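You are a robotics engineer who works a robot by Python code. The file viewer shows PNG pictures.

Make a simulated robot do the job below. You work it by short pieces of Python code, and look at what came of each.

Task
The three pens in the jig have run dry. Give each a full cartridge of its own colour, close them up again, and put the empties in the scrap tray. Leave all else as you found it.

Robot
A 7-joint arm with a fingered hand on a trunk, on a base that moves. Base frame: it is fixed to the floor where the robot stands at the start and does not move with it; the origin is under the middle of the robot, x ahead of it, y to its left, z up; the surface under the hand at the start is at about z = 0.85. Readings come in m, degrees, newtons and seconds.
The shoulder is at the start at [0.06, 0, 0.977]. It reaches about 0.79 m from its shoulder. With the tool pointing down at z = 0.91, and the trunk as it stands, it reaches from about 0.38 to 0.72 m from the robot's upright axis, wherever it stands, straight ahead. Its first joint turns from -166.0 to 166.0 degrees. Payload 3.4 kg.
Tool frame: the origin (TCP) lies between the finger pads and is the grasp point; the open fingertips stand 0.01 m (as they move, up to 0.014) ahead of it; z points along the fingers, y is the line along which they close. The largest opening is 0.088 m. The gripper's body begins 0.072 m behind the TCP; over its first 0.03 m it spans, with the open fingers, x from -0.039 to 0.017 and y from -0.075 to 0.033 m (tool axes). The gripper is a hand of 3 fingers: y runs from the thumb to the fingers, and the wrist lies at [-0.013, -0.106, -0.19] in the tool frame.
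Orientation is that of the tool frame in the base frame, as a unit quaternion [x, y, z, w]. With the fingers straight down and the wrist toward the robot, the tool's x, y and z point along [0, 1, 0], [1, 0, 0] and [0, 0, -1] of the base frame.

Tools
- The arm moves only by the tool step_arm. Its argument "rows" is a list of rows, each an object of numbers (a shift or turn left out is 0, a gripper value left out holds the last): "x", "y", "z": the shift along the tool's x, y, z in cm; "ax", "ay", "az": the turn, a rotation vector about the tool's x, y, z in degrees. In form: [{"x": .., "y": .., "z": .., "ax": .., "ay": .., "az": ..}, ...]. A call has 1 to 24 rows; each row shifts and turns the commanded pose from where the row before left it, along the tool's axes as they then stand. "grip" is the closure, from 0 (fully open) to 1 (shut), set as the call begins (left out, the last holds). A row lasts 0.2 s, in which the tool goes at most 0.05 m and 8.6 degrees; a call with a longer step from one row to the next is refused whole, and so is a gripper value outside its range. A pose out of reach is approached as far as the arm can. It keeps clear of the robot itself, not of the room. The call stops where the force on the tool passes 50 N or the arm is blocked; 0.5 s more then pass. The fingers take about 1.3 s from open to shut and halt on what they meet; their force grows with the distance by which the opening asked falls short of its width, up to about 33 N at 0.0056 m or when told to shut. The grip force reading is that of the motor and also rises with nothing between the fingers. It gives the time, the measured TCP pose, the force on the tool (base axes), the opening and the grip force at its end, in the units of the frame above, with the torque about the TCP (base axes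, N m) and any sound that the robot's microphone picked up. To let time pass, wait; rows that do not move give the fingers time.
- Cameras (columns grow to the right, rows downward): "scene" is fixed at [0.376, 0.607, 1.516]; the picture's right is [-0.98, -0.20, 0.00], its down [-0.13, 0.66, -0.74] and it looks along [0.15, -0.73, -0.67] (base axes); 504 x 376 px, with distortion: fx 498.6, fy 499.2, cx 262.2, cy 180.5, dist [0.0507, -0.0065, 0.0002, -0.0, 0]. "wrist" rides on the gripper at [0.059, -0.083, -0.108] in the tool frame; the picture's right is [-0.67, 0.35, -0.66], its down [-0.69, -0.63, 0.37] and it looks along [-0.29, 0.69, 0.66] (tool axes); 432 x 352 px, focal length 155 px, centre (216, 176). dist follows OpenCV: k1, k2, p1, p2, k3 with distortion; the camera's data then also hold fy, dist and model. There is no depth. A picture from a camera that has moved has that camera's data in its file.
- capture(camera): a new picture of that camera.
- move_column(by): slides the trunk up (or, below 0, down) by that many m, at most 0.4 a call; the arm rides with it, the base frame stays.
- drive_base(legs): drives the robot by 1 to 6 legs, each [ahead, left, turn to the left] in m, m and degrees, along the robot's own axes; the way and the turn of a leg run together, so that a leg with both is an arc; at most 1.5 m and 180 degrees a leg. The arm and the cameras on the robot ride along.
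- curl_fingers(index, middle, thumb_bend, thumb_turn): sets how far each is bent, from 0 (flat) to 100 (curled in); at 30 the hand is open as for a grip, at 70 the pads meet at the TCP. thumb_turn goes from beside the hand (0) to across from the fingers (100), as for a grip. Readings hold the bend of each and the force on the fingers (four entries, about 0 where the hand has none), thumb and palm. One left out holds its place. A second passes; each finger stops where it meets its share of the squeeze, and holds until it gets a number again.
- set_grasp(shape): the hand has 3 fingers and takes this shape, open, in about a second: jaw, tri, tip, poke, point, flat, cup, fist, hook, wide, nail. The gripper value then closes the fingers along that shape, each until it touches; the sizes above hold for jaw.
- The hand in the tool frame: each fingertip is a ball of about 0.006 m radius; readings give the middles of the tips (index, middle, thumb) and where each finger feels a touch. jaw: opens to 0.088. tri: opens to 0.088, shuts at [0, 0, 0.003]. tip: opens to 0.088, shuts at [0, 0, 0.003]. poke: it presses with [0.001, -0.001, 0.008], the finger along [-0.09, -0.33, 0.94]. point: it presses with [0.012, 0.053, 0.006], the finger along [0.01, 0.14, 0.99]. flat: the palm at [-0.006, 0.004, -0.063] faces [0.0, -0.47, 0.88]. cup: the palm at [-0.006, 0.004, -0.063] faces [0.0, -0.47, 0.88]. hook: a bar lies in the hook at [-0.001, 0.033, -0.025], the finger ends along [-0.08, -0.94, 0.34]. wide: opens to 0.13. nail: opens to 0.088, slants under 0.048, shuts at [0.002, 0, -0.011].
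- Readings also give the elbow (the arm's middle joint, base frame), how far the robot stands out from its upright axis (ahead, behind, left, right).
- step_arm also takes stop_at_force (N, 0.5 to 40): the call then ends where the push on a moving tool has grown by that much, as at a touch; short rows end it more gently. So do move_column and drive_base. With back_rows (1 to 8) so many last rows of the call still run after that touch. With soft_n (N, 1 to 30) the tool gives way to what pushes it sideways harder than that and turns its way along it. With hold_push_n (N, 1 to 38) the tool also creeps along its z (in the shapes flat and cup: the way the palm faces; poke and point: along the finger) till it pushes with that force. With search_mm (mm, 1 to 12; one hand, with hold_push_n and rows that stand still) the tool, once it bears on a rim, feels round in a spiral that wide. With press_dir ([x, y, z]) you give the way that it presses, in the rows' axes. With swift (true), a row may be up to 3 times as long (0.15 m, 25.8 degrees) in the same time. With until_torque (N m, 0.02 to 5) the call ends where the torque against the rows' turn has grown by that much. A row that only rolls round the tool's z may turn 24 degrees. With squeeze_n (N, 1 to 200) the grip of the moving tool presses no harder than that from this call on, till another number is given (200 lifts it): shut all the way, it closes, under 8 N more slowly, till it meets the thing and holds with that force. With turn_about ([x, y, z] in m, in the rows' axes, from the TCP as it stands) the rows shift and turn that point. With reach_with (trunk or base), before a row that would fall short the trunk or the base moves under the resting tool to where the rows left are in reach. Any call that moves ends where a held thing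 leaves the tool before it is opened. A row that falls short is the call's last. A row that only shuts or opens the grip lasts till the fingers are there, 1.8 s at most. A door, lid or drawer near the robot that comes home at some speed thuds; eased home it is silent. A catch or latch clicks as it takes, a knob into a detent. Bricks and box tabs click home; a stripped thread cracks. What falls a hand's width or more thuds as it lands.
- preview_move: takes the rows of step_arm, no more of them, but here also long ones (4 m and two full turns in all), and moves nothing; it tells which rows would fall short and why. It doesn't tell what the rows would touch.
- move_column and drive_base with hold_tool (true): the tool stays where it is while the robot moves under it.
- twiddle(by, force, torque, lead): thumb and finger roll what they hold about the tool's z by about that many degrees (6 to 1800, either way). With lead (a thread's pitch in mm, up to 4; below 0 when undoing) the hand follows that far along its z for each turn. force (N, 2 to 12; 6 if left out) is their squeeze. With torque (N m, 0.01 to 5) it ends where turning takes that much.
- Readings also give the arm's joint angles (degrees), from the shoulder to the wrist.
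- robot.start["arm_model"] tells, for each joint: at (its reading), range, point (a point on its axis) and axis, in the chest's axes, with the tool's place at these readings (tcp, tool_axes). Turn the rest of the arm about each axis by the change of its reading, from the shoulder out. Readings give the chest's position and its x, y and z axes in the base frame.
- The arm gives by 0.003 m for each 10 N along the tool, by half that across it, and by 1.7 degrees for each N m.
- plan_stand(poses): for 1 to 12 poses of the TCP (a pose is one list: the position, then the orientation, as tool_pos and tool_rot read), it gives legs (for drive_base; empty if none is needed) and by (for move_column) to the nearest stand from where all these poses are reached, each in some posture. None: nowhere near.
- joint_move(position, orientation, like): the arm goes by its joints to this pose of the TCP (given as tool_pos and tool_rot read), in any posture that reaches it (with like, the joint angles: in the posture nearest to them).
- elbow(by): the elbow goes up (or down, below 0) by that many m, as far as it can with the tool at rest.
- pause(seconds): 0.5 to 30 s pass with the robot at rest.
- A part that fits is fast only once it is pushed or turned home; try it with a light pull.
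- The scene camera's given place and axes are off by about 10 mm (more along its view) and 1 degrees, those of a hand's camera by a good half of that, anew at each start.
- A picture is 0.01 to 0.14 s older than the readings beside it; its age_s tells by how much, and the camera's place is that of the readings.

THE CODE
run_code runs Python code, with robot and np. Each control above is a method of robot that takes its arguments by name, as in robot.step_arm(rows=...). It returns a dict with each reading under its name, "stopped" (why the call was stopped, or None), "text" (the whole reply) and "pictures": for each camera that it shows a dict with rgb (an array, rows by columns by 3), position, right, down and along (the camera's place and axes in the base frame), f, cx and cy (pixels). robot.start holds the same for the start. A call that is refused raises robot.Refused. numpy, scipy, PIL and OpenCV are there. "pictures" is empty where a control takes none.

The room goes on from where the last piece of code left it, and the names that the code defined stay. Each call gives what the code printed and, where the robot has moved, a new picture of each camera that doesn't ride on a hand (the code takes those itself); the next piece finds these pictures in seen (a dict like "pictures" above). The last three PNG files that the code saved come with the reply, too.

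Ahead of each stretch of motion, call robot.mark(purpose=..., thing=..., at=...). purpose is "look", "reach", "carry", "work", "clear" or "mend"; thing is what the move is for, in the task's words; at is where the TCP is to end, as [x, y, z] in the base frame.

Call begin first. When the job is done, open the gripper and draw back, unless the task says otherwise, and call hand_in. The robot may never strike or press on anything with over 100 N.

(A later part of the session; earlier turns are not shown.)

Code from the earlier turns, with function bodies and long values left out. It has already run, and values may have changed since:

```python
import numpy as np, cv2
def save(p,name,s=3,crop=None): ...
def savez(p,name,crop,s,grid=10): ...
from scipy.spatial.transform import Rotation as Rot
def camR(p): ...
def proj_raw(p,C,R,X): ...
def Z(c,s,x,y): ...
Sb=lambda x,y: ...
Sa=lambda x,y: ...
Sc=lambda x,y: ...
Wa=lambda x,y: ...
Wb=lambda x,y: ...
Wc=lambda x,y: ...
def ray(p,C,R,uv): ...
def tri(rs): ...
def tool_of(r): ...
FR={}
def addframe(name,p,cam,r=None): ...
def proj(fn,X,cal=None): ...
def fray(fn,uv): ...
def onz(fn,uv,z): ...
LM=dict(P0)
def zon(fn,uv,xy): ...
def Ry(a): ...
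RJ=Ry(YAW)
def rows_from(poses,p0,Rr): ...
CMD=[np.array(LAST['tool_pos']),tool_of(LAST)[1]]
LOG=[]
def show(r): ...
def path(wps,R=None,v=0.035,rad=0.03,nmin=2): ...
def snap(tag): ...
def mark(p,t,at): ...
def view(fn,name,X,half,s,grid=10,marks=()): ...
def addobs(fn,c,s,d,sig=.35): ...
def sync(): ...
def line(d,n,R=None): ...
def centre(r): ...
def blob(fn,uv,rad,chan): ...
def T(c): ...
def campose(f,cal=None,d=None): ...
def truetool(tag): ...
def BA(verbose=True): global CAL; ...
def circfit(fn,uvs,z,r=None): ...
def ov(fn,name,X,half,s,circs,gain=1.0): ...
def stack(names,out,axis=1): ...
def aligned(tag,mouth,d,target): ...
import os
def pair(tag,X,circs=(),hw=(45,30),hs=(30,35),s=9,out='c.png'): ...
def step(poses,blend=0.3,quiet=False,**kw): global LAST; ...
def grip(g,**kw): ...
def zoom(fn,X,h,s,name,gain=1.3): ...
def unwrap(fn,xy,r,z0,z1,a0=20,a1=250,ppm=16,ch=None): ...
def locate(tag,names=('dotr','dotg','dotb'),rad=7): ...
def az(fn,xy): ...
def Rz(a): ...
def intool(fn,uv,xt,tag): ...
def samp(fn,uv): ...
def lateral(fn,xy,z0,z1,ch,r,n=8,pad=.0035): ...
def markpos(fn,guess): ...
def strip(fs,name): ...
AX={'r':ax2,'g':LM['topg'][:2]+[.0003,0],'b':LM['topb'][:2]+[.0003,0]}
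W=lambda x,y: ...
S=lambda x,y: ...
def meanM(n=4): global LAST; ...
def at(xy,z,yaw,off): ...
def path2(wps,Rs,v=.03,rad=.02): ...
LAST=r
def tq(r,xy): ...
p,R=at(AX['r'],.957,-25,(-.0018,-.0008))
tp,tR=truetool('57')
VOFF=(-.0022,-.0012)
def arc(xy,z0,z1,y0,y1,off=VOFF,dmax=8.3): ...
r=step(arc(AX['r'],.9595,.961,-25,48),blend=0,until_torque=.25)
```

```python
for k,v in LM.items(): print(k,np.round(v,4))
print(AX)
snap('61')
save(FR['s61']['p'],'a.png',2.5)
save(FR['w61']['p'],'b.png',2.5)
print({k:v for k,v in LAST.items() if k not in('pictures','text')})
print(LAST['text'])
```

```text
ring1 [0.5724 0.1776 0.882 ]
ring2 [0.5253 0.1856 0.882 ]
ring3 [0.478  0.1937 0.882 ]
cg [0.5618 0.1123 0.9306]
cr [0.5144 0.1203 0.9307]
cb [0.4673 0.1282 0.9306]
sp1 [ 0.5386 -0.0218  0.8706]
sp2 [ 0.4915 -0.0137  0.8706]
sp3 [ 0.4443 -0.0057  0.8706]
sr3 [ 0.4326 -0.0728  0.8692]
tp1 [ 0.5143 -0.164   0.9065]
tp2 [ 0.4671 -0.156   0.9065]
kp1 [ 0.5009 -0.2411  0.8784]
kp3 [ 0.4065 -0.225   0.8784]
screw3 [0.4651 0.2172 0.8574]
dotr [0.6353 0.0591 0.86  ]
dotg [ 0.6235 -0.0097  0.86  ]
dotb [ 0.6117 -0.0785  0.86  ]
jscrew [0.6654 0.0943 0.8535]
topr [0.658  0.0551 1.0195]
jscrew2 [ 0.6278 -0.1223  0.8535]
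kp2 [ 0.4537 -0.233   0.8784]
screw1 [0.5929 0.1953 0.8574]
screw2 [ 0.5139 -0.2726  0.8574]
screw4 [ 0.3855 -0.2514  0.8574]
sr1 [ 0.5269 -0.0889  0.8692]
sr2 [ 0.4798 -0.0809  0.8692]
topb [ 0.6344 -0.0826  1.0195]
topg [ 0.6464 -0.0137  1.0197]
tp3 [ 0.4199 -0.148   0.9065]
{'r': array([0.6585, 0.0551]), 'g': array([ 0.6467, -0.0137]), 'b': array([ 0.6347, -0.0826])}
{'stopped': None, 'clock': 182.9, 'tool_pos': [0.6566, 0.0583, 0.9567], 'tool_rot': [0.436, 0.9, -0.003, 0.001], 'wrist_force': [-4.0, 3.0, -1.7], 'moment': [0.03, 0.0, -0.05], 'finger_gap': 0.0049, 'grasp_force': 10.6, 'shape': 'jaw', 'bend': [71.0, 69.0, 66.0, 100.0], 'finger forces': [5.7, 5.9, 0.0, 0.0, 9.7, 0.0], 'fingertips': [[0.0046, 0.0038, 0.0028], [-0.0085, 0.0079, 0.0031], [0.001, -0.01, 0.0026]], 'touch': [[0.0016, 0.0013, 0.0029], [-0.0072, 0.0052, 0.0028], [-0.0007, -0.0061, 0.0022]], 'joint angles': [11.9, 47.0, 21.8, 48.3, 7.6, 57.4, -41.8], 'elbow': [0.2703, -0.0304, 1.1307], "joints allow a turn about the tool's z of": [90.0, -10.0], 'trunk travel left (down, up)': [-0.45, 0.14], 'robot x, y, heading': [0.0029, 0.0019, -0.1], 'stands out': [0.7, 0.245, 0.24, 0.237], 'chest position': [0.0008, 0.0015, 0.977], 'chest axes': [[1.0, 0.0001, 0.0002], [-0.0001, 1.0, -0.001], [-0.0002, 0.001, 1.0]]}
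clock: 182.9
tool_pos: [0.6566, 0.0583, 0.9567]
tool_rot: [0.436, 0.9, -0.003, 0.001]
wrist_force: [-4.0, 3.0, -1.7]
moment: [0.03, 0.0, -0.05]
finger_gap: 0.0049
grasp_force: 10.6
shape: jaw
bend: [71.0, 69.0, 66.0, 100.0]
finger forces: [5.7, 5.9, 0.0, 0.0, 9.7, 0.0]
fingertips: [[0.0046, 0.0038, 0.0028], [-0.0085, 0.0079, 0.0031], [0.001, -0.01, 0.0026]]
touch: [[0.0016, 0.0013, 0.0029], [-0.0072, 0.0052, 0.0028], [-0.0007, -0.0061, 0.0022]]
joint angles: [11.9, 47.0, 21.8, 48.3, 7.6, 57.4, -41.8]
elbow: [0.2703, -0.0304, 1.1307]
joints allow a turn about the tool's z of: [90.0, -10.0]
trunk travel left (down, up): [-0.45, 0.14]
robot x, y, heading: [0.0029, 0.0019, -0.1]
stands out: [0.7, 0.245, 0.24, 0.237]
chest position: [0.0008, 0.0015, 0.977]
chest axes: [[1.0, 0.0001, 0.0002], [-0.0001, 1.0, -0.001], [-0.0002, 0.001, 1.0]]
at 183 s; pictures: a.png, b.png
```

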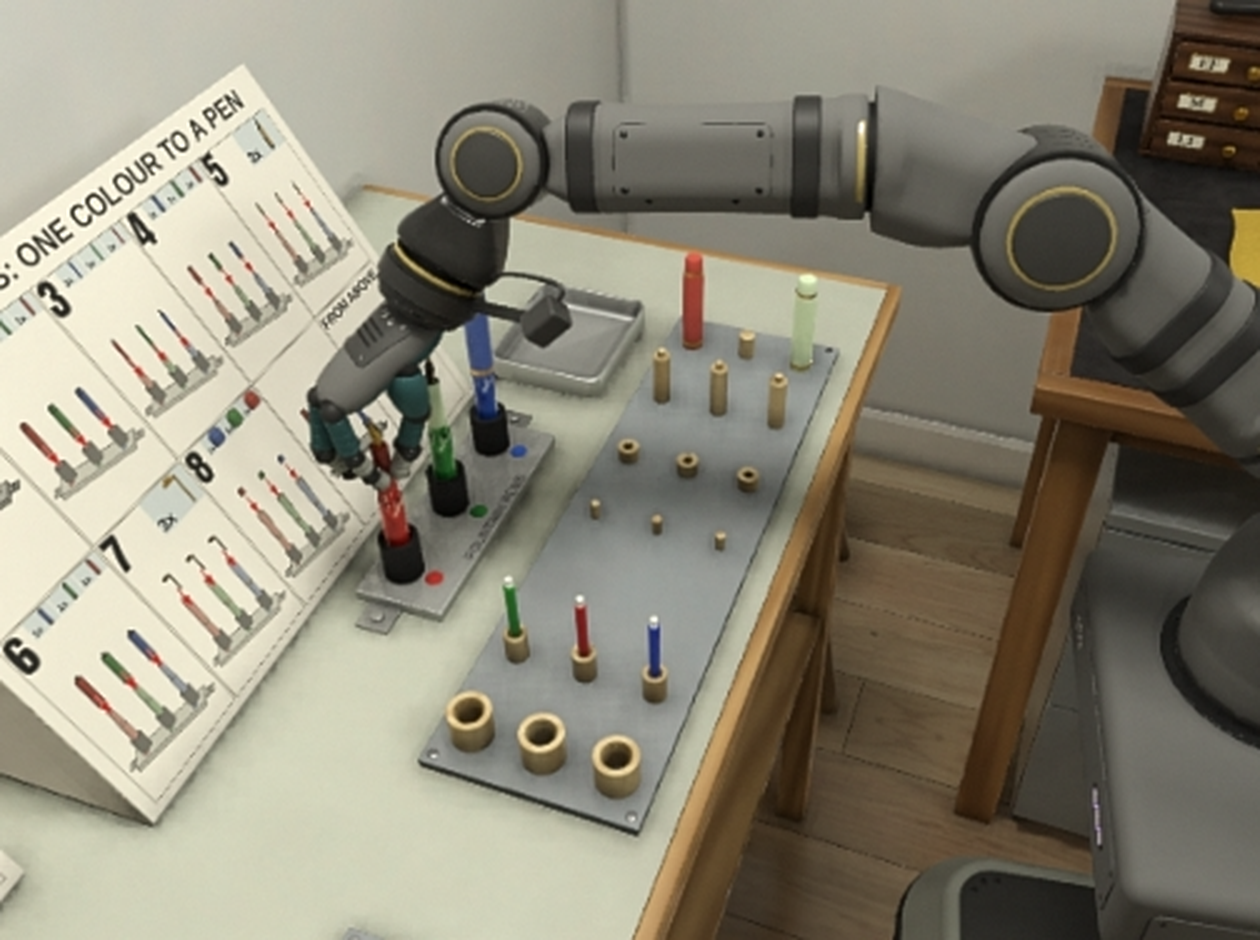

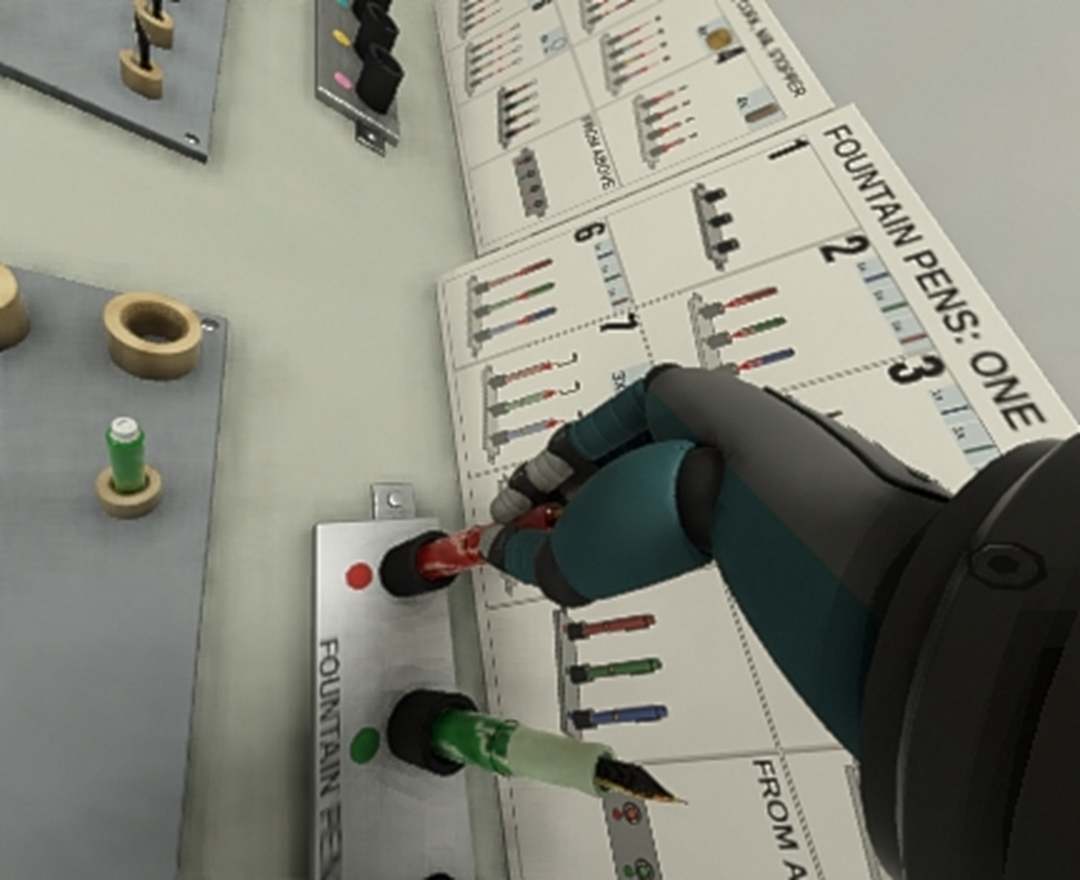

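```python
for r in LOG[-8:]:
    tp,tR=tool_of(r); e=Rot.from_matrix(tR@RJ.T).as_rotvec(degrees=True)
    print(r['clock'],tp,np.round(e,1),r['wrist_force'],r['moment'],r['finger_gap'],r['finger forces'],r['stopped'],r.get('heard'),r.get("joints allow a turn about the tool's z of"))
locate('61')
pair('61',np.r_[AX['r'],.955],[(np.r_[AX['r'],.941],.0065),(np.r_[AX['r'],.978],.0055)],hw=(45,30),hs=(30,35))
```

```text
170.1 [0.6588 0.0538 0.9546] [-0.4  0.3  1.7] [-2.8, 2.7, -0.3] [0.06, -0.06, 0.01] 0.0034 [18.5, 0.1, 0.0, 0.0, 16.5, 0.0] None None [50.0, -60.0]
171.0 [0.6585 0.0543 0.9545] [-0.2  0.4 13.9] [-2.2, 2.2, 0.7] [0.1, -0.05, -0.02] 0.0033 [19.8, 0.0, 0.1, 0.1, 16.7, 0.1] None None [60.0, -40.0]
171.9 [0.6597 0.0544 0.9538] [ 0.   0.3 25.8] [-3.7, 0.8, 0.7] [0.13, -0.07, -0.02] 0.0033 [18.0, 0.0, 0.0, 0.0, 17.8, 0.0] None None [70.0, -30.0]
174.2 [0.661  0.0553 0.9557] [-0.1  0.3 25.9] [0.2, -0.5, -0.5] [0.0, 0.01, -0.05] 0.0327 [0.1, 0.1, 0.0, 0.0, 0.0, 0.0] None None [70.0, -30.0]
177.2 [0.6607 0.057  0.9564] [ -0.3   0.2 -25.3] [0.0, 0.2, 0.1] [0.0, -0.01, 0.03] 0.0319 [0.1, 0.1, 0.0, 0.0, 0.0, 0.1] None None [20.0, -80.0]
179.1 [0.6626 0.0568 0.9565] [ -0.1   0.2 -25.1] [0.3, 0.5, 0.3] [0.04, -0.02, 0.01] 0.0077 [2.5, 1.7, 0.1, 0.0, 3.1, 0.1] None None [20.0, -80.0]
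180.4 [0.6622 0.0572 0.9579] [ -0.2   0.1 -25.1] [-0.6, 0.6, -2.1] [-0.02, -0.04, -0.01] 0.0045 [3.4, 4.8, 0.0, 0.1, 7.9, 0.1] stopped in row 3: the force on the tool changed by as much as was asked; the commanded pose now lies on the row's line, as far along as the tool got None [20.0, -80.0]
182.9 [0.6566 0.0583 0.9567] [-0.3  0.2 47.7] [-4.0, 3.0, -1.7] [0.03, 0.0, -0.05] 0.0049 [5.7, 5.9, 0.0, 0.0, 9.7, 0.0] None None [90.0, -10.0]
Traceback (most recent call last):
  File "code84", line 4, in <module>
    locate('61')
    ~~~~~~^^^^^^
  File "code28", line 18, in locate
    fn='w'+tag; f=FR[fn]; f['d']=np.zeros(6); uv=[blob(fn,proj(fn,LM[n])[0],rad,'rgb'.index(n[3])) for n in names]
                                                  ~~~~^^^^^^^^^^^^^^^^^^^^^^^^^^^^^^^^^^^^^^^^^^^^
  File "code15", line 6, in blob
    hi=np.percentile(sc[m],90); lo=np.percentile(sc[m],15); w=np.clip((sc-lo)/(hi-lo)-.2,0,.6)*m
IndexError: index -1 is out of bounds for axis 0 with size 0
at 183 s; pictures: none, as the robot has not moved
```

```python
locate('61',names=('dotr','dotg'))
pair('61',np.r_[AX['r'],.955],[(np.r_[AX['r'],.941],.0065),(np.r_[AX['r'],.978],.0055)],hw=(45,30),hs=(30,35))
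```

```text
61 d [ 1.7 -0.2 -0.3 -0.1 -0.2  0.5] cost 1.9 [0.6583 0.0581 0.9564]
c1.png w61 (160, 182, 250, 242) 9
c2.png s61 (123, 152, 183, 222) 9
at 183 s; pictures: c.png
```

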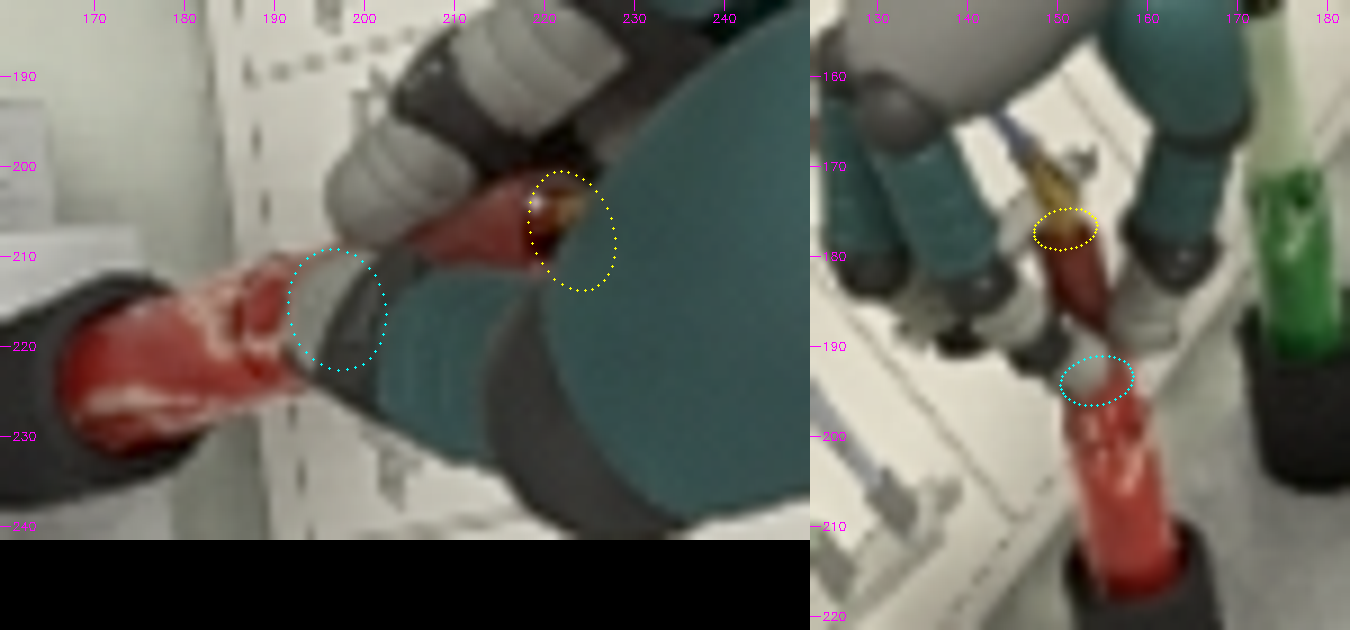

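```python
def yaw_of(R): return Rot.from_matrix(R@RJ.T).as_rotvec(degrees=True)[2]
def roll(y1,dz=0,off=VOFF,dmax=16,pre=0,post=0,quiet=False,**kw):
    """roll the hand about the upright line through tool point off to yaw y1, rising by dz"""
    global LAST
    y0=yaw_of(CMD[1]); d=y1-y0; n=int(np.ceil(abs(d)/dmax))+1; w=np.ones(n); w[0]=w[-1]=.5; w/=w.sum()
    rows=[dict(x=0.)]*pre+[dict(az=float(-d*s),z=float(-dz*100*s)) for s in w]+[dict(x=0.)]*post
    o=np.array([off[0],off[1],0.]); c=CMD[0]+CMD[1]@o
    r=robot.step_arm(rows=rows,turn_about=[float(x) for x in o],**kw); LAST=r; LOG.append(r); tp,tR=tool_of(r)
    f=1. if not r['stopped'] else float(np.clip((yaw_of(tR)-y0)/d,0,1))
    R=Rz(d*f)@CMD[1]; CMD[0],CMD[1]=c+[0,0,dz*f]-R@o,R
    if np.linalg.norm(r['wrist_force'])<1.5: CMD[0]=CMD[0]+.4*(tp-CMD[0])
    if not quiet: show(r)
    return r
mark('work','red grip section (unscrew)',np.r_[AX['r'],.957])
p,R=at(AX['r'],.957,48,VOFF)
step([(p,CMD[1])],grip=.7,blend=.4)
roll(-40)
snap('62'); locate('62',names=('dotr','dotg'))
print(at(AX['r'],.957,-40,VOFF)[0])
pair('62',np.r_[AX['r'],.965],[(np.r_[AX['r'],.941],.0065),(np.r_[AX['r'],.978],.0055)],hw=(45,30),hs=(30,35))
```

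```text
t 183.7 pos [0.6577 0.0573 0.9558] cmd [0.6579 0.0575 0.9565] rot [-0.4 -0.  47.8] F [-1.1, 0.7, 0.6] M [0.0, 0.0, -0.01] gap 0.0106 gf 0.1 ff [1.2, 0.1, 0.1, 0.0, 0.2, 0.0] stopped None {}
t 185.8 pos [0.6602 0.0534 0.9548] cmd [0.6605 0.0547 0.9558] rot [ -0.4   0.3 -40.4] F [1.2, 0.0, 0.3] M [-0.01, -0.01, -0.01] gap 0.0267 gf 0.1 ff [0.0, 0.0, 0.0, 0.0, 0.0, 0.1] stopped None {}
62 d [-0.4  1.  -0.6  0.3  0.  -0.5] cost 5.2 [0.6598 0.0544 0.9542]
[0.6609 0.0556 0.957 ]
c1.png w62 (168, 177, 258, 237) 9
c2.png s62 (122, 148, 182, 218) 9
at 186 s; pictures: scene, c.png
```

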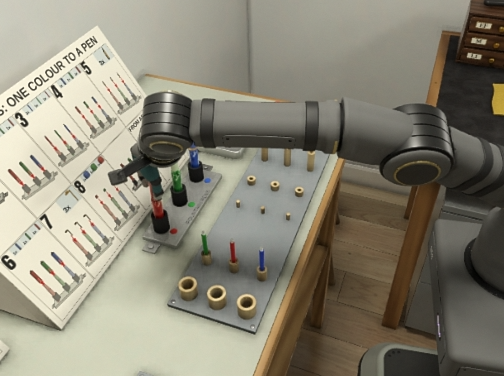

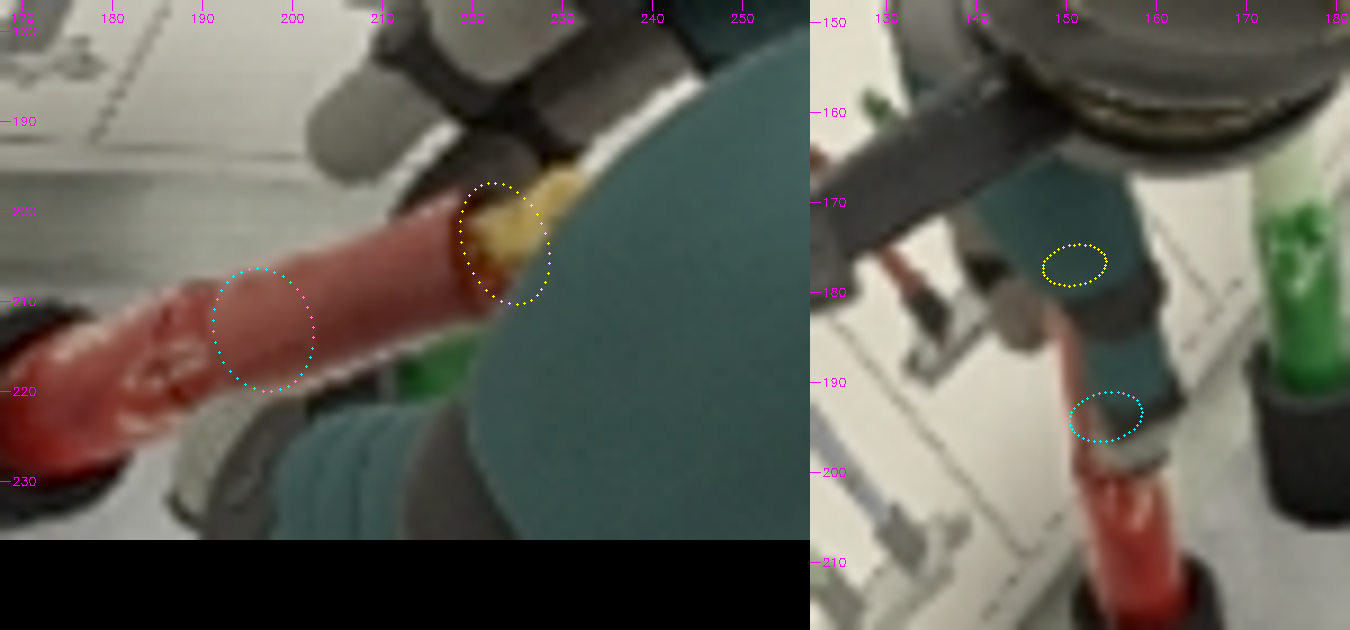

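```python
step([(CMD[0]+[.0006,.001,.0015],CMD[1])],grip=1.0,squeeze_n=10,blend=0)
if max(LAST['finger forces'])<5: grip(1.0)
print(centre(LAST))
roll(54,dz=.003,dmax=12)
print(centre(LAST) if len(LAST['touch'])==3 and all(t is not None for t in LAST['touch']) else LAST['touch'])
snap('63'); locate('63',names=('dotr','dotg'))
pair('63',np.r_[AX['r'],.965],[(np.r_[AX['r'],.941],.0065),(np.r_[AX['r'],.978],.0055)],hw=(45,30),hs=(30,35))
```

```text
t 186.6 pos [0.6611 0.0558 0.9559] cmd [0.6611 0.0557 0.9573] rot [ -0.3   0.2 -40.2] F [-0.2, -0.6, -0.8] M [0.0, 0.02, 0.0] gap 0.0118 gf 0.1 ff [0.0, 0.0, 0.0, 0.1, 0.1, 0.1] stopped None {}
t 187.6 pos [0.6601 0.0554 0.9567] cmd [0.6611 0.0557 0.9573] rot [ -0.3   0.2 -40.2] F [0.1, 2.2, -0.7] M [0.01, 0.02, 0.02] gap 0.0063 gf 7.6 ff [3.0, 3.5, 0.0, 0.0, 6.3, 0.0] stopped None {}
(array([-0.0027,  0.0001]), np.float64(0.00642310636444126))
t 190.0 pos [0.6573 0.058  0.9576] cmd [0.658  0.0576 0.9603] rot [-0.3  0.4 53.5] F [-3.6, 1.5, -4.1] M [0.03, 0.0, -0.02] gap 0.0031 gf 9.9 ff [4.5, 5.9, 0.0, 0.1, 10.1, 0.0] stopped None {}
(array([-0.0045, -0.0018]), np.float64(0.006925397273235185))
63 d [ 0.7  0.1 -0.3 -0.1 -0.2  0.4] cost 0.9 [0.658  0.0581 0.9573]
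c1.png w63 (167, 181, 257, 241) 9
c2.png s63 (122, 148, 182, 218) 9
at 190 s; pictures: scene, c.png
```

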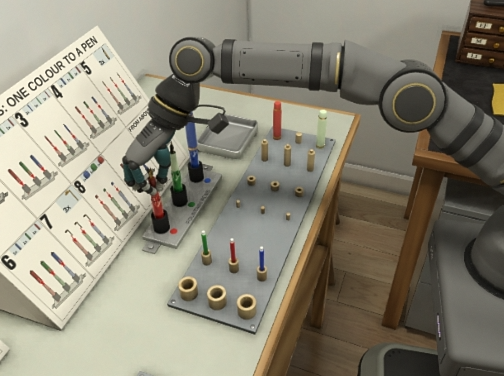

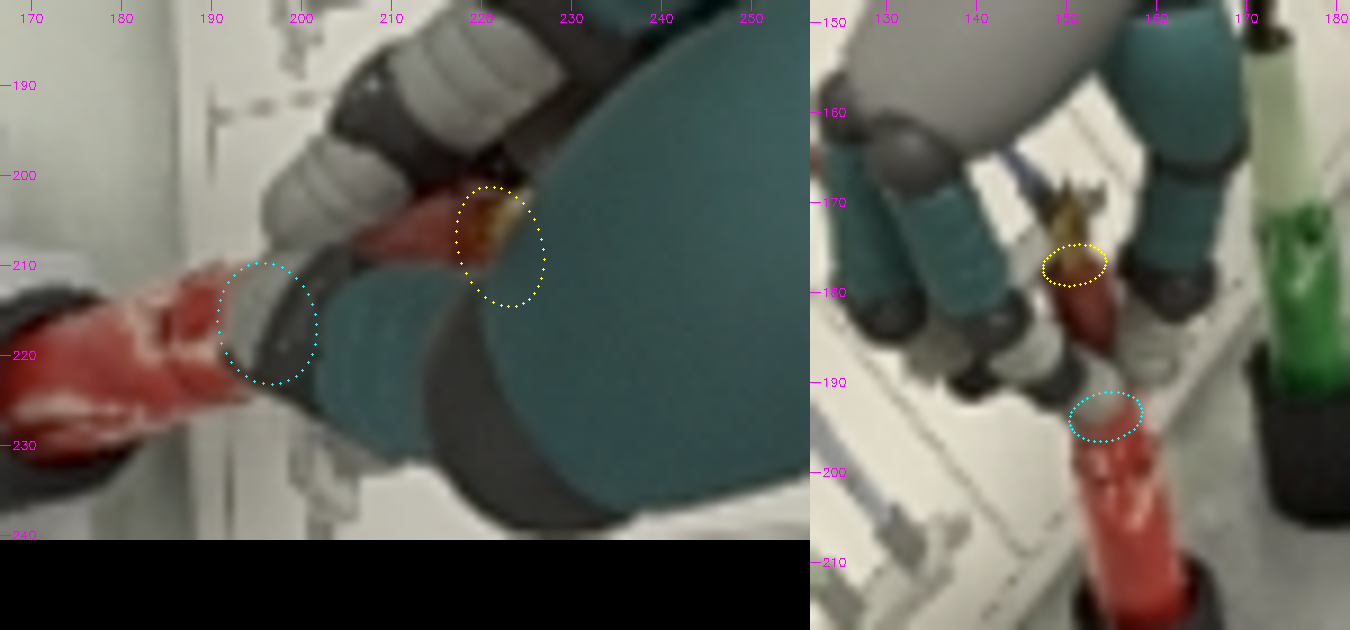

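```python
print([k for k in FR if k[0]=='s'][-12:])
names=[]
for i,t in enumerate(['57','58','59','60','61','63']):
    if 's'+t in FR:
        ov('s'+t,'t%d.png'%i,np.r_[AX['r'],.985],(11,16),14,[],1.2); names.append('t%d.png'%i)
stack(names,'a.png')
for n in names: os.remove(n)
names=[]
for i,t in enumerate(['59','60','61','62','63']):
    if 'w'+t in FR:
        ov('w'+t,'t%d.png'%i,np.r_[AX['r'],.982],(14,14),12,[],1.5); names.append('t%d.png'%i); print(t,yaw_of(FR['w'+t]['tR']))
stack(names,'b.png')
for n in names: os.remove(n)
```

```text
['s55', 's56_-10', 's56_2', 's56_14', 's56_26', 's57', 's58', 's59', 's60', 's61', 's62', 's63']
t0.png s57 (139, 157, 161, 189) 14
t1.png s58 (139, 157, 161, 189) 14
t2.png s59 (139, 157, 161, 189) 14
t3.png s60 (139, 157, 161, 189) 14
t4.png s61 (139, 157, 161, 189) 14
t5.png s63 (139, 157, 161, 189) 14
t0.png w59 (213, 191, 241, 219) 12
59 -25.096334024752284
t1.png w60 (213, 191, 241, 219) 12
60 47.6698154305076
t2.png w61 (212, 191, 240, 219) 12
61 47.6698154305076
t3.png w62 (213, 188, 241, 216) 12
62 -40.394237152753455
t4.png w63 (211, 192, 239, 220) 12
63 53.46417891193542
at 190 s; pictures: a.png, b.png
```

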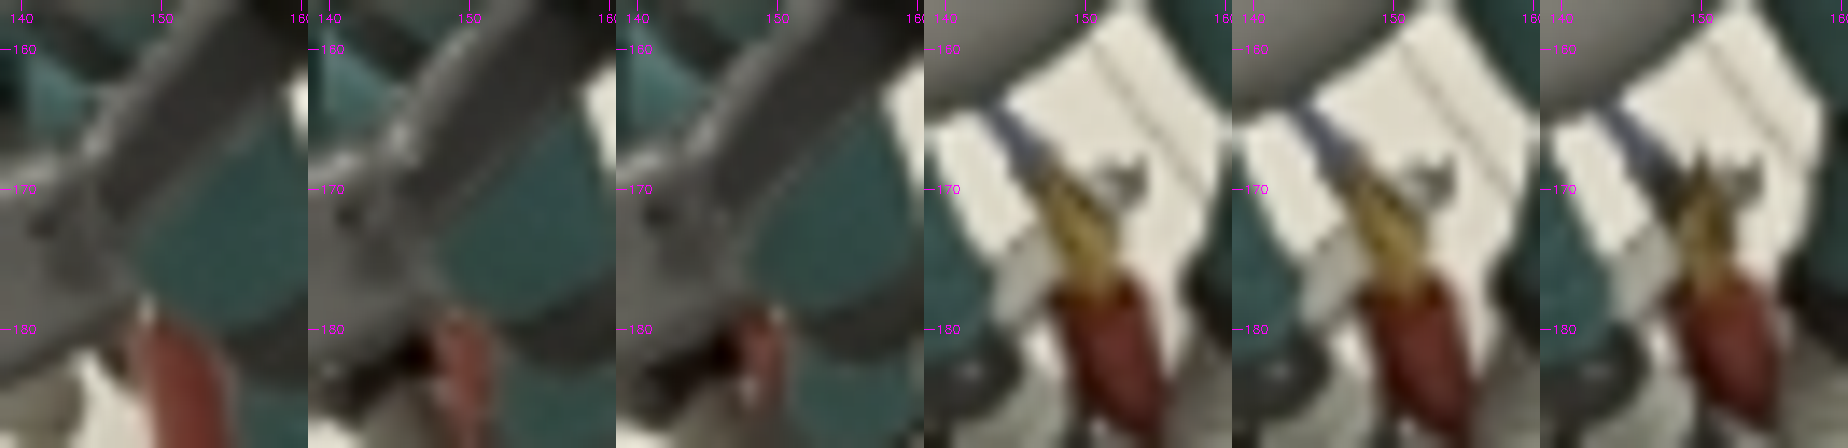

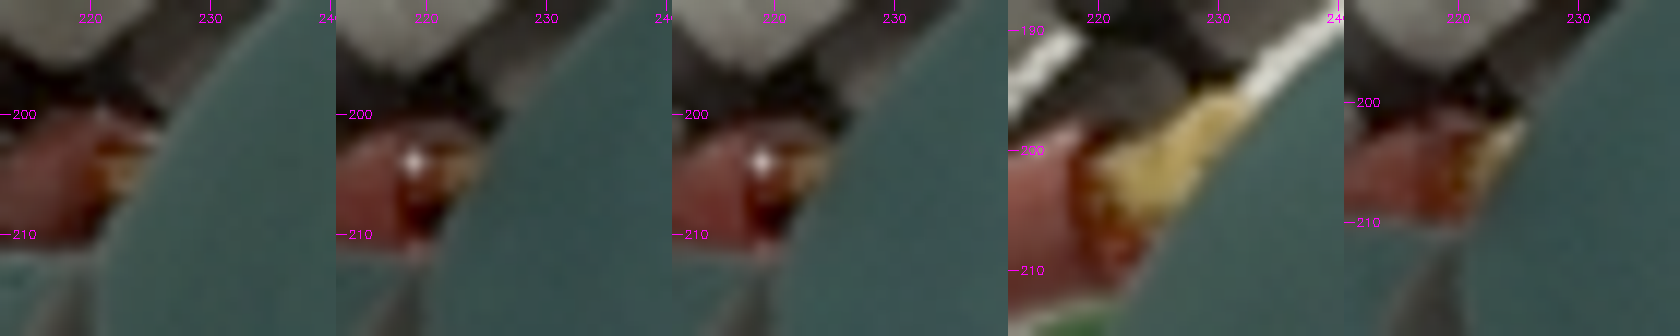

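```python
def roll(y1,dz=0,off=VOFF,dmax=16,pre=0,post=0,quiet=False,sh=(0,0),**kw):
    """roll the hand about the upright line through tool point off to yaw y1, rising by dz and shifting by sh (tool axes)"""
    global LAST
    y0=yaw_of(CMD[1]); d=y1-y0; n=int(np.ceil(abs(d)/dmax))+1; w=np.ones(n); w[0]=w[-1]=.5; w/=w.sum()
    o=np.array([off[0],off[1],0.]); c=CMD[0]+CMD[1]@o; shw=Rz(d)@CMD[1]@np.array([sh[0],sh[1],0.])+[0,0,dz]
    rows=[dict(x=0.)]*pre; R=CMD[1]
    for s in w:
        v=R.T@shw*s*100; rows.append(dict(az=float(-d*s),x=float(v[0]),y=float(v[1]),z=float(v[2]))); R=Rz(d*s)@R
    rows+=[dict(x=0.)]*post
    r=robot.step_arm(rows=rows,turn_about=[float(x) for x in o],**kw); LAST=r; LOG.append(r); tp,tR=tool_of(r)
    f=1. if not r['stopped'] else float(np.clip((yaw_of(tR)-y0)/d,0,1))
    R=Rz(d*f)@CMD[1]; CMD[0],CMD[1]=c+shw*f-R@o,R
    if np.linalg.norm(r['wrist_force'])<1.5: CMD[0]=CMD[0]+.4*(tp-CMD[0])
    if not quiet: show(r)
    return r
def roll_to(xy,z,y1,off,**kw):
    """roll so as to end with the axis xy at tool point off, TCP height z"""
    p,R=at(xy,z,y1,off); o=np.array([off[0],off[1],0.]); c=CMD[0]+CMD[1]@o; d=np.r_[xy,z]-c; s=R.T@d
    return roll(y1,dz=d[2],off=off,sh=s[:2],**kw)
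def shut(sq=10):
    return step([(CMD[0],CMD[1])]*5,grip=1.0,squeeze_n=sq,blend=0)
def unstroke(xy,z,y0=-40,y1=54,sq=10):
    roll_to(xy,z,y0,(-.0022,-.0008),grip=.72,pre=2,quiet=True)
    shut(sq); z0=LAST['tool_pos'][2]
    r=roll(y1,dz=.003,dmax=14,sh=(.0013,0)); return r['wrist_force'][2],r['tool_pos'][2]-z0
for k in range(2):
    f,dz=unstroke(AX['r'],.9575); print(k,f,dz)
    if f>-1.6 and dz>.002: break
snap('64'); locate('64',names=('dotr','dotg'))
pair('64',np.r_[AX['r'],.965],[(np.r_[AX['r'],.941],.0065),(np.r_[AX['r'],.978],.0055)],hw=(45,30),hs=(30,35))
```

```text
t 196.6 pos [0.6608 0.0578 0.958 ] cmd [0.6612 0.0563 0.9579] rot [ -0.3  -0.1 -40.1] F [2.9, 0.2, -0.2] M [0.01, 0.02, 0.0] gap 0.0012 gf 9.9 ff [5.4, 6.3, 0.1, 0.1, 8.3, 0.1] stopped None {}
t 198.7 pos [0.656  0.0603 0.9583] cmd [0.6571 0.0591 0.9609] rot [-0.1  0.3 53.9] F [-2.8, 2.5, -4.3] M [0.0, -0.03, -0.05] gap 0.0 gf 10.1 ff [4.3, 7.0, 0.1, 0.1, 8.1, 0.0] stopped None {}
0 -4.3 0.000300000000000078
t 204.7 pos [0.6602 0.0558 0.9551] cmd [0.6603 0.0564 0.9574] rot [ -0.4   0.1 -40.1] F [-0.4, 1.0, 0.4] M [0.02, -0.04, -0.02] gap 0.0074 gf 7.1 ff [3.1, 2.7, 0.0, 0.0, 5.4, 0.0] stopped None {}
t 206.9 pos [0.655  0.0578 0.9579] cmd [0.6563 0.0592 0.9604] rot [-0.2  0.3 53.7] F [-0.5, -1.7, -2.9] M [0.02, -0.01, -0.02] gap 0.008 gf 10.0 ff [2.4, 5.5, 0.0, 0.0, 7.0, 0.0] stopped None {}
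1 -2.9 0.0028000000000000247
64 d [ 0.3  0.4 -0.2  0.  -0.1  0.3] cost 0.4 [0.6553 0.0582 0.9577]
c1.png w64 (169, 180, 259, 240) 9
c2.png s64 (122, 148, 182, 218) 9
at 207 s; pictures: scene, c.png
```

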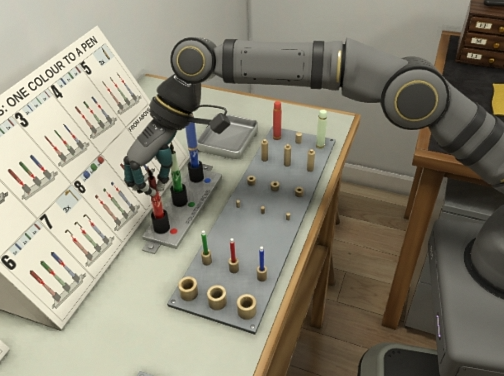

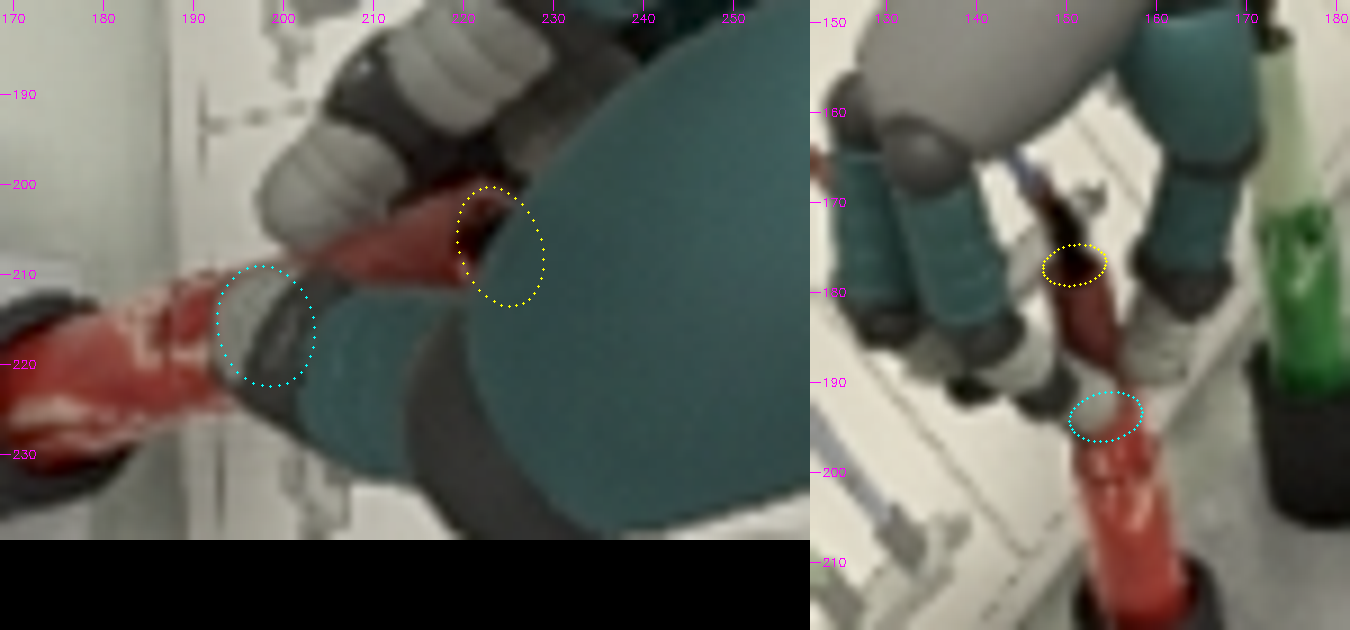

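```python
def shut(sq=10):
    r=step([(CMD[0],CMD[1])]*2,grip=1.0,squeeze_n=sq,blend=0,quiet=True)
    if r['finger forces'][4]<.4*sq: r=grip(1.0,quiet=True)
    show(r); return r
def unstroke(xy,z,y0=-40,y1=54,sq=10):
    roll_to(xy,z,y0,(-.0022,-.0008),grip=.74,pre=1,quiet=True); print('open',LAST['clock'],LAST['wrist_force'],LAST['finger_gap'])
    shut(sq); z0=LAST['tool_pos'][2]
    r=roll(y1,dz=.003,dmax=14,sh=(.0008,0)); return r['wrist_force'][2],r['tool_pos'][2]-z0
for k in range(2):
    f,dz=unstroke(AX['r'],.958); print(k,f,dz)
    snap('65_%d'%k)
    if f>-1.4: break
snap('65'); locate('65',names=('dotr','dotg'))
pair('65',np.r_[AX['r'],.965],[(np.r_[AX['r'],.941],.0065),(np.r_[AX['r'],.978],.0055)],hw=(45,30),hs=(30,35))
```

```text
open 210.2 [-0.2, 0.3, 0.2] 0.0231
t 211.8 pos [0.6601 0.0563 0.9564] cmd [0.6604 0.056  0.9574] rot [ -0.3  -0.1 -40.1] F [-0.2, 0.5, 0.3] M [-0.05, 0.0, 0.01] gap 0.0058 gf 6.6 ff [3.0, 2.2, 0.0, 0.0, 5.3, 0.0] stopped None {}
t 214.0 pos [0.6557 0.0568 0.9582] cmd [0.6567 0.0584 0.9604] rot [-0.2  0.2 53.7] F [-3.1, 0.1, -3.1] M [0.02, 0.01, -0.08] gap 0.0052 gf 10.5 ff [4.6, 4.4, 0.0, 0.0, 8.4, 0.0] stopped None {}
0 -3.1 0.0018000000000000238
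open 217.8 [0.6, 0.4, 0.0] 0.0227
t 219.5 pos [0.6598 0.0567 0.9575] cmd [0.6602 0.0562 0.958 ] rot [ -0.3  -0.1 -40.2] F [2.0, 0.9, 0.0] M [-0.02, 0.04, 0.02] gap 0.0045 gf 6.5 ff [3.3, 4.4, 0.1, 0.0, 5.8, 0.0] stopped None {}
t 221.8 pos [0.6566 0.0589 0.959 ] cmd [0.6565 0.0586 0.961 ] rot [-0.2  0.  53.7] F [-0.4, 0.2, -2.9] M [-0.03, 0.03, -0.03] gap 0.0033 gf 9.9 ff [2.6, 6.9, 0.0, 0.0, 9.4, 0.1] stopped None {}
1 -2.9 0.0014999999999999458
65 d [ 0.7 -0.2 -0.  -0.1 -0.1  0.3] cost 0.6 [0.6573 0.0587 0.959 ]
c1.png w65 (167, 181, 257, 241) 9
c2.png s65 (122, 148, 182, 218) 9
at 222 s; pictures: scene, c.png
```

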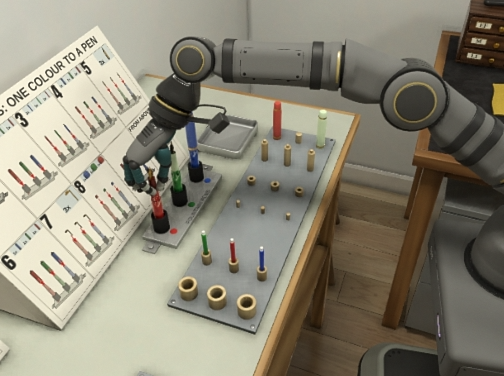

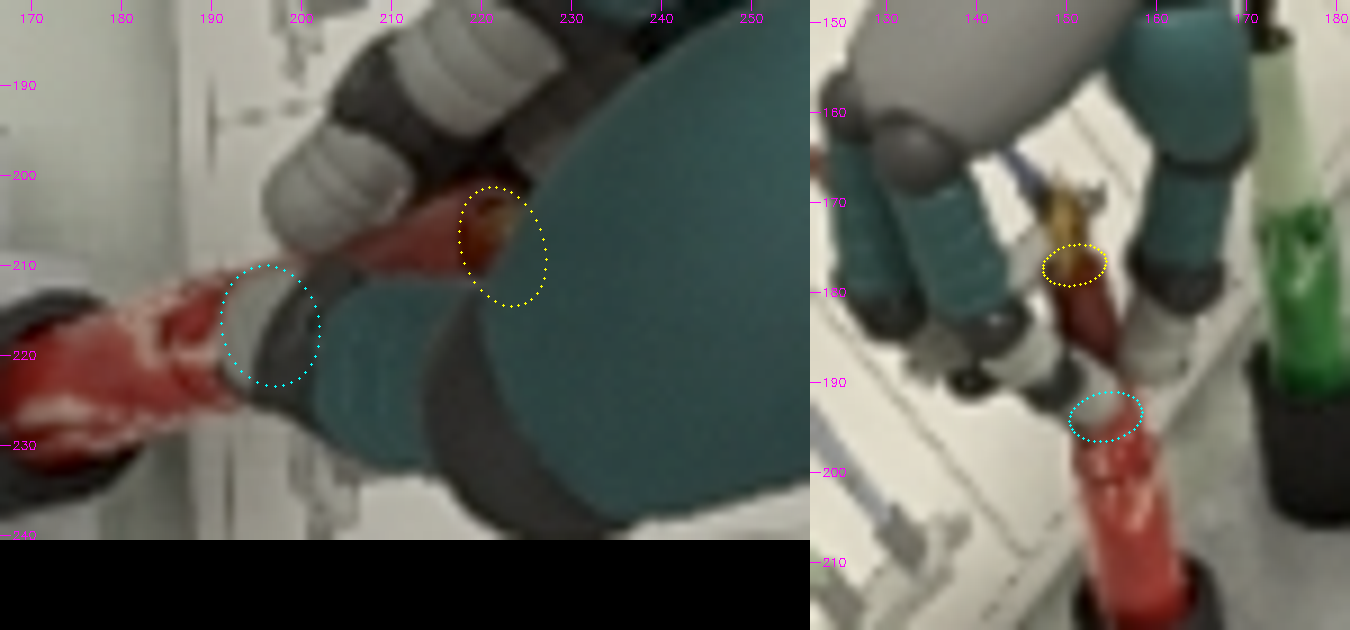

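```python
names=[]
for i,t in enumerate(['61','63','64','65_0','65']):
    ov('s'+t,'t%d.png'%i,np.r_[AX['r'],.968],(10,27),14,[],1.3); names.append('t%d.png'%i)
stack(names,'a.png')
for n in names: os.remove(n)
names=[]
for i,t in enumerate(['63','64','65']):
    ov('w'+t,'t%d.png'%i,np.r_[AX['r'],.96],(24,16),12,[(np.r_[AX['r'],.978],.0055)],1.7); names.append('t%d.png'%i)
stack(names,'b.png')
for n in names: os.remove(n)
print(proj('s65',np.r_[AX['r'],.978]),proj('s65',np.r_[AX['r'],.980]))
```

```text
t0.png s61 (141, 154, 161, 208) 14
t1.png s63 (141, 154, 161, 208) 14
t2.png s64 (141, 154, 161, 208) 14
t3.png s65_0 (141, 154, 161, 208) 14
t4.png s65 (141, 154, 161, 208) 14
t0.png w63 (184, 196, 232, 228) 12
t1.png w64 (186, 195, 234, 227) 12
t2.png w65 (184, 196, 232, 228) 12
[[150.9127 176.9821]] [[150.7173 176.0423]]
at 222 s; pictures: a.png, b.png
```

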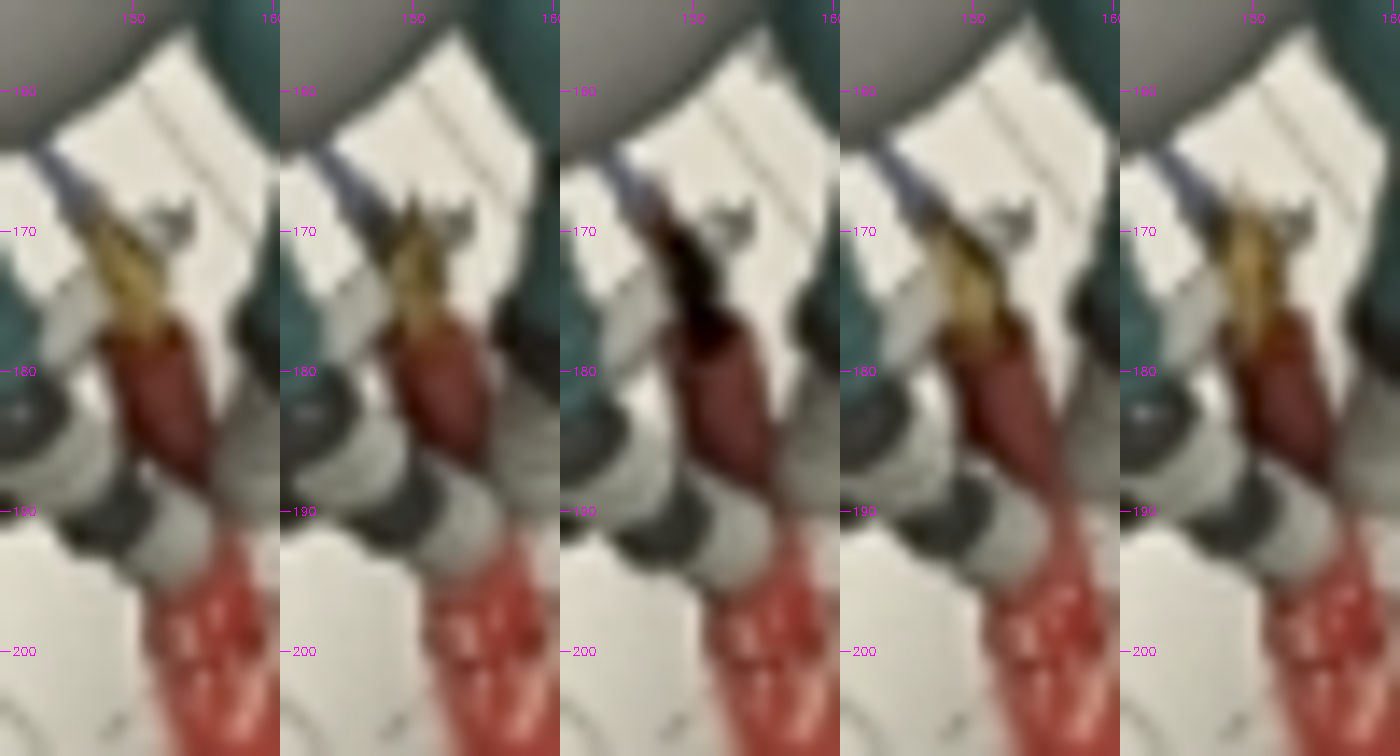

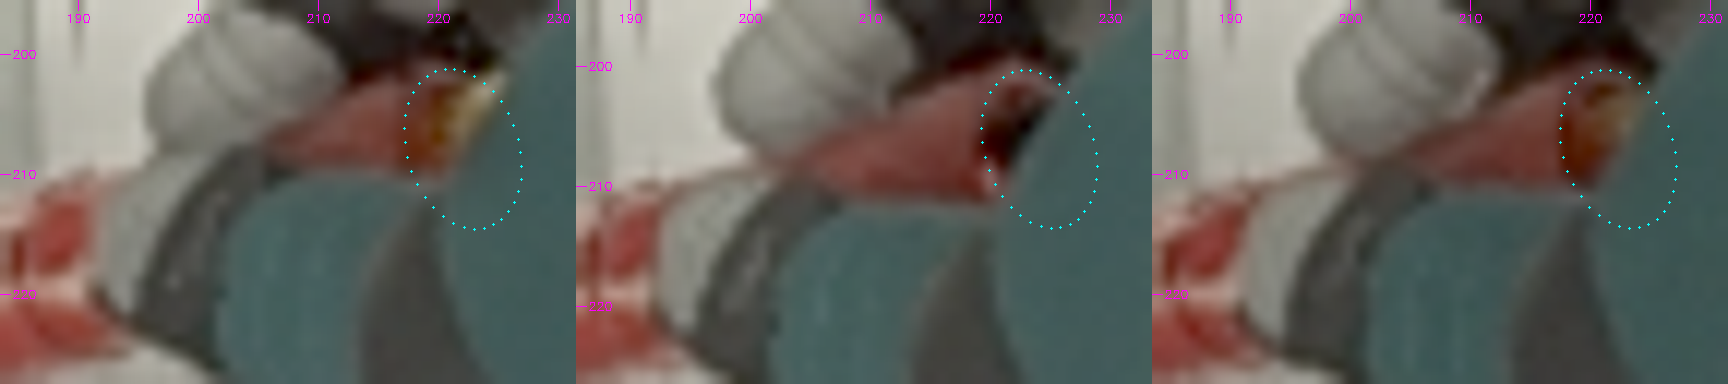

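```python
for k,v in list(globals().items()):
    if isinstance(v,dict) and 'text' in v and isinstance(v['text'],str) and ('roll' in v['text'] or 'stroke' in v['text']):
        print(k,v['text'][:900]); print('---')
prev=None
for r in LOG:
    if 'stroke' in r['text'] or 'rolled' in r['text']: print(prev['clock'] if prev else None, r['text'][:700]); print('----')
    prev=r
```

```text
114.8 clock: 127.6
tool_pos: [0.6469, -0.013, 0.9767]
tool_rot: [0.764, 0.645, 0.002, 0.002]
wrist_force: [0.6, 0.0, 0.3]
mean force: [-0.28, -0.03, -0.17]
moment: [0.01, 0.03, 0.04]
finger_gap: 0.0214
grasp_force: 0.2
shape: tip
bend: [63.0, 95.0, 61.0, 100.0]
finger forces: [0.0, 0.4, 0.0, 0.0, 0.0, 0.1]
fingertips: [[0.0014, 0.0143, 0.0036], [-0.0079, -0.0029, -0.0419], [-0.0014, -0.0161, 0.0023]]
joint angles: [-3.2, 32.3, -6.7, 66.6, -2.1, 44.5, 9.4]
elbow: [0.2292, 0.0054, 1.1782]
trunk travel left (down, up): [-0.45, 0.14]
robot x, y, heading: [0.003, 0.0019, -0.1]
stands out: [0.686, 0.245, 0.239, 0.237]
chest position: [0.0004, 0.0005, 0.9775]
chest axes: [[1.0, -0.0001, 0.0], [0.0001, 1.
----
at 222 s; pictures: none, as the robot has not moved
```

```python
def unstroke(xy,z,y0=-42,y1=55,sq=10):
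    roll_to(xy,z,y0,(-.0022,-.0008),grip=.76,pre=1,quiet=True,dmax=23); t=(LAST['clock'],LAST['wrist_force'],LAST['finger_gap'])
    r=grip(1.0,squeeze_n=sq,quiet=True); z0=r['tool_pos'][2]; print('open',t,'shut',r['clock'],r['wrist_force'],r['finger forces'],r['finger_gap'])
    r=roll(y1,dz=.003,dmax=20,sh=(.0008,0)); return r['wrist_force'][2],r['tool_pos'][2]-z0
for k in range(3):
    f,dz=unstroke(AX['r'],.9585); print(k,f,dz)
    snap('66_%d'%k)
    if f>-1.4: break
snap('66'); locate('66',names=('dotr','dotg'))
pair('66',np.r_[AX['r'],.965],[(np.r_[AX['r'],.941],.0065),(np.r_[AX['r'],.978],.0055)],hw=(45,30),hs=(30,35))
```

```text
open (224.6, [1.4, -0.6, 0.0], 0.0201) shut 225.9 [0.8, 1.4, -0.6] [5.7, 3.8, 0.0, 0.1, 8.8, 0.0] 0.0053
t 227.7 pos [0.6559 0.0581 0.9603] cmd [0.6569 0.0584 0.9615] rot [-0.4  0.5 54.6] F [-3.9, 1.0, -2.1] M [0.04, 0.03, -0.04] gap 0.0029 gf 9.9 ff [4.2, 4.0, 0.0, 0.0, 9.1, 0.0] stopped None {}
0 -2.1 0.0024000000000000687
open (231.7, [0.1, -0.1, -0.2], 0.0193) shut 232.9 [0.0, 2.2, -0.1] [2.7, 3.8, 0.1, 0.1, 7.4, 0.0] 0.0029
t 234.8 pos [0.656  0.0582 0.9583] cmd [0.6573 0.0588 0.9621] rot [-0.1  0.3 54.8] F [-5.6, 2.8, -2.9] M [0.04, 0.02, 0.0] gap 0.0008 gf 9.2 ff [4.4, 7.6, 0.0, 0.1, 11.4, 0.0] stopped None {}
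1 -2.9 0.0
open (238.4, [-0.4, -0.7, 0.0], 0.0224) shut 239.9 [0.8, 0.1, -0.6] [4.1, 3.9, 0.0, 0.0, 5.9, 0.0] 0.0088
t 241.9 pos [0.6557 0.0558 0.9605] cmd [0.6562 0.0582 0.9609] rot [-0.3  0.2 54.8] F [-0.5, 0.6, -3.0] M [-0.04, 0.02, -0.01] gap 0.0055 gf 7.1 ff [2.7, 4.6, 0.0, 0.0, 4.6, 0.0] stopped None {}
2 -3.0 0.0038000000000000256
66 d [ 1.2 -0.4 -0.4 -0.2 -0.2  0.5] cost 1.9 [0.6569 0.0554 0.9601]
c1.png w66 (166, 180, 256, 240) 9
c2.png s66 (122, 148, 182, 218) 9
at 242 s; pictures: scene, c.png
```

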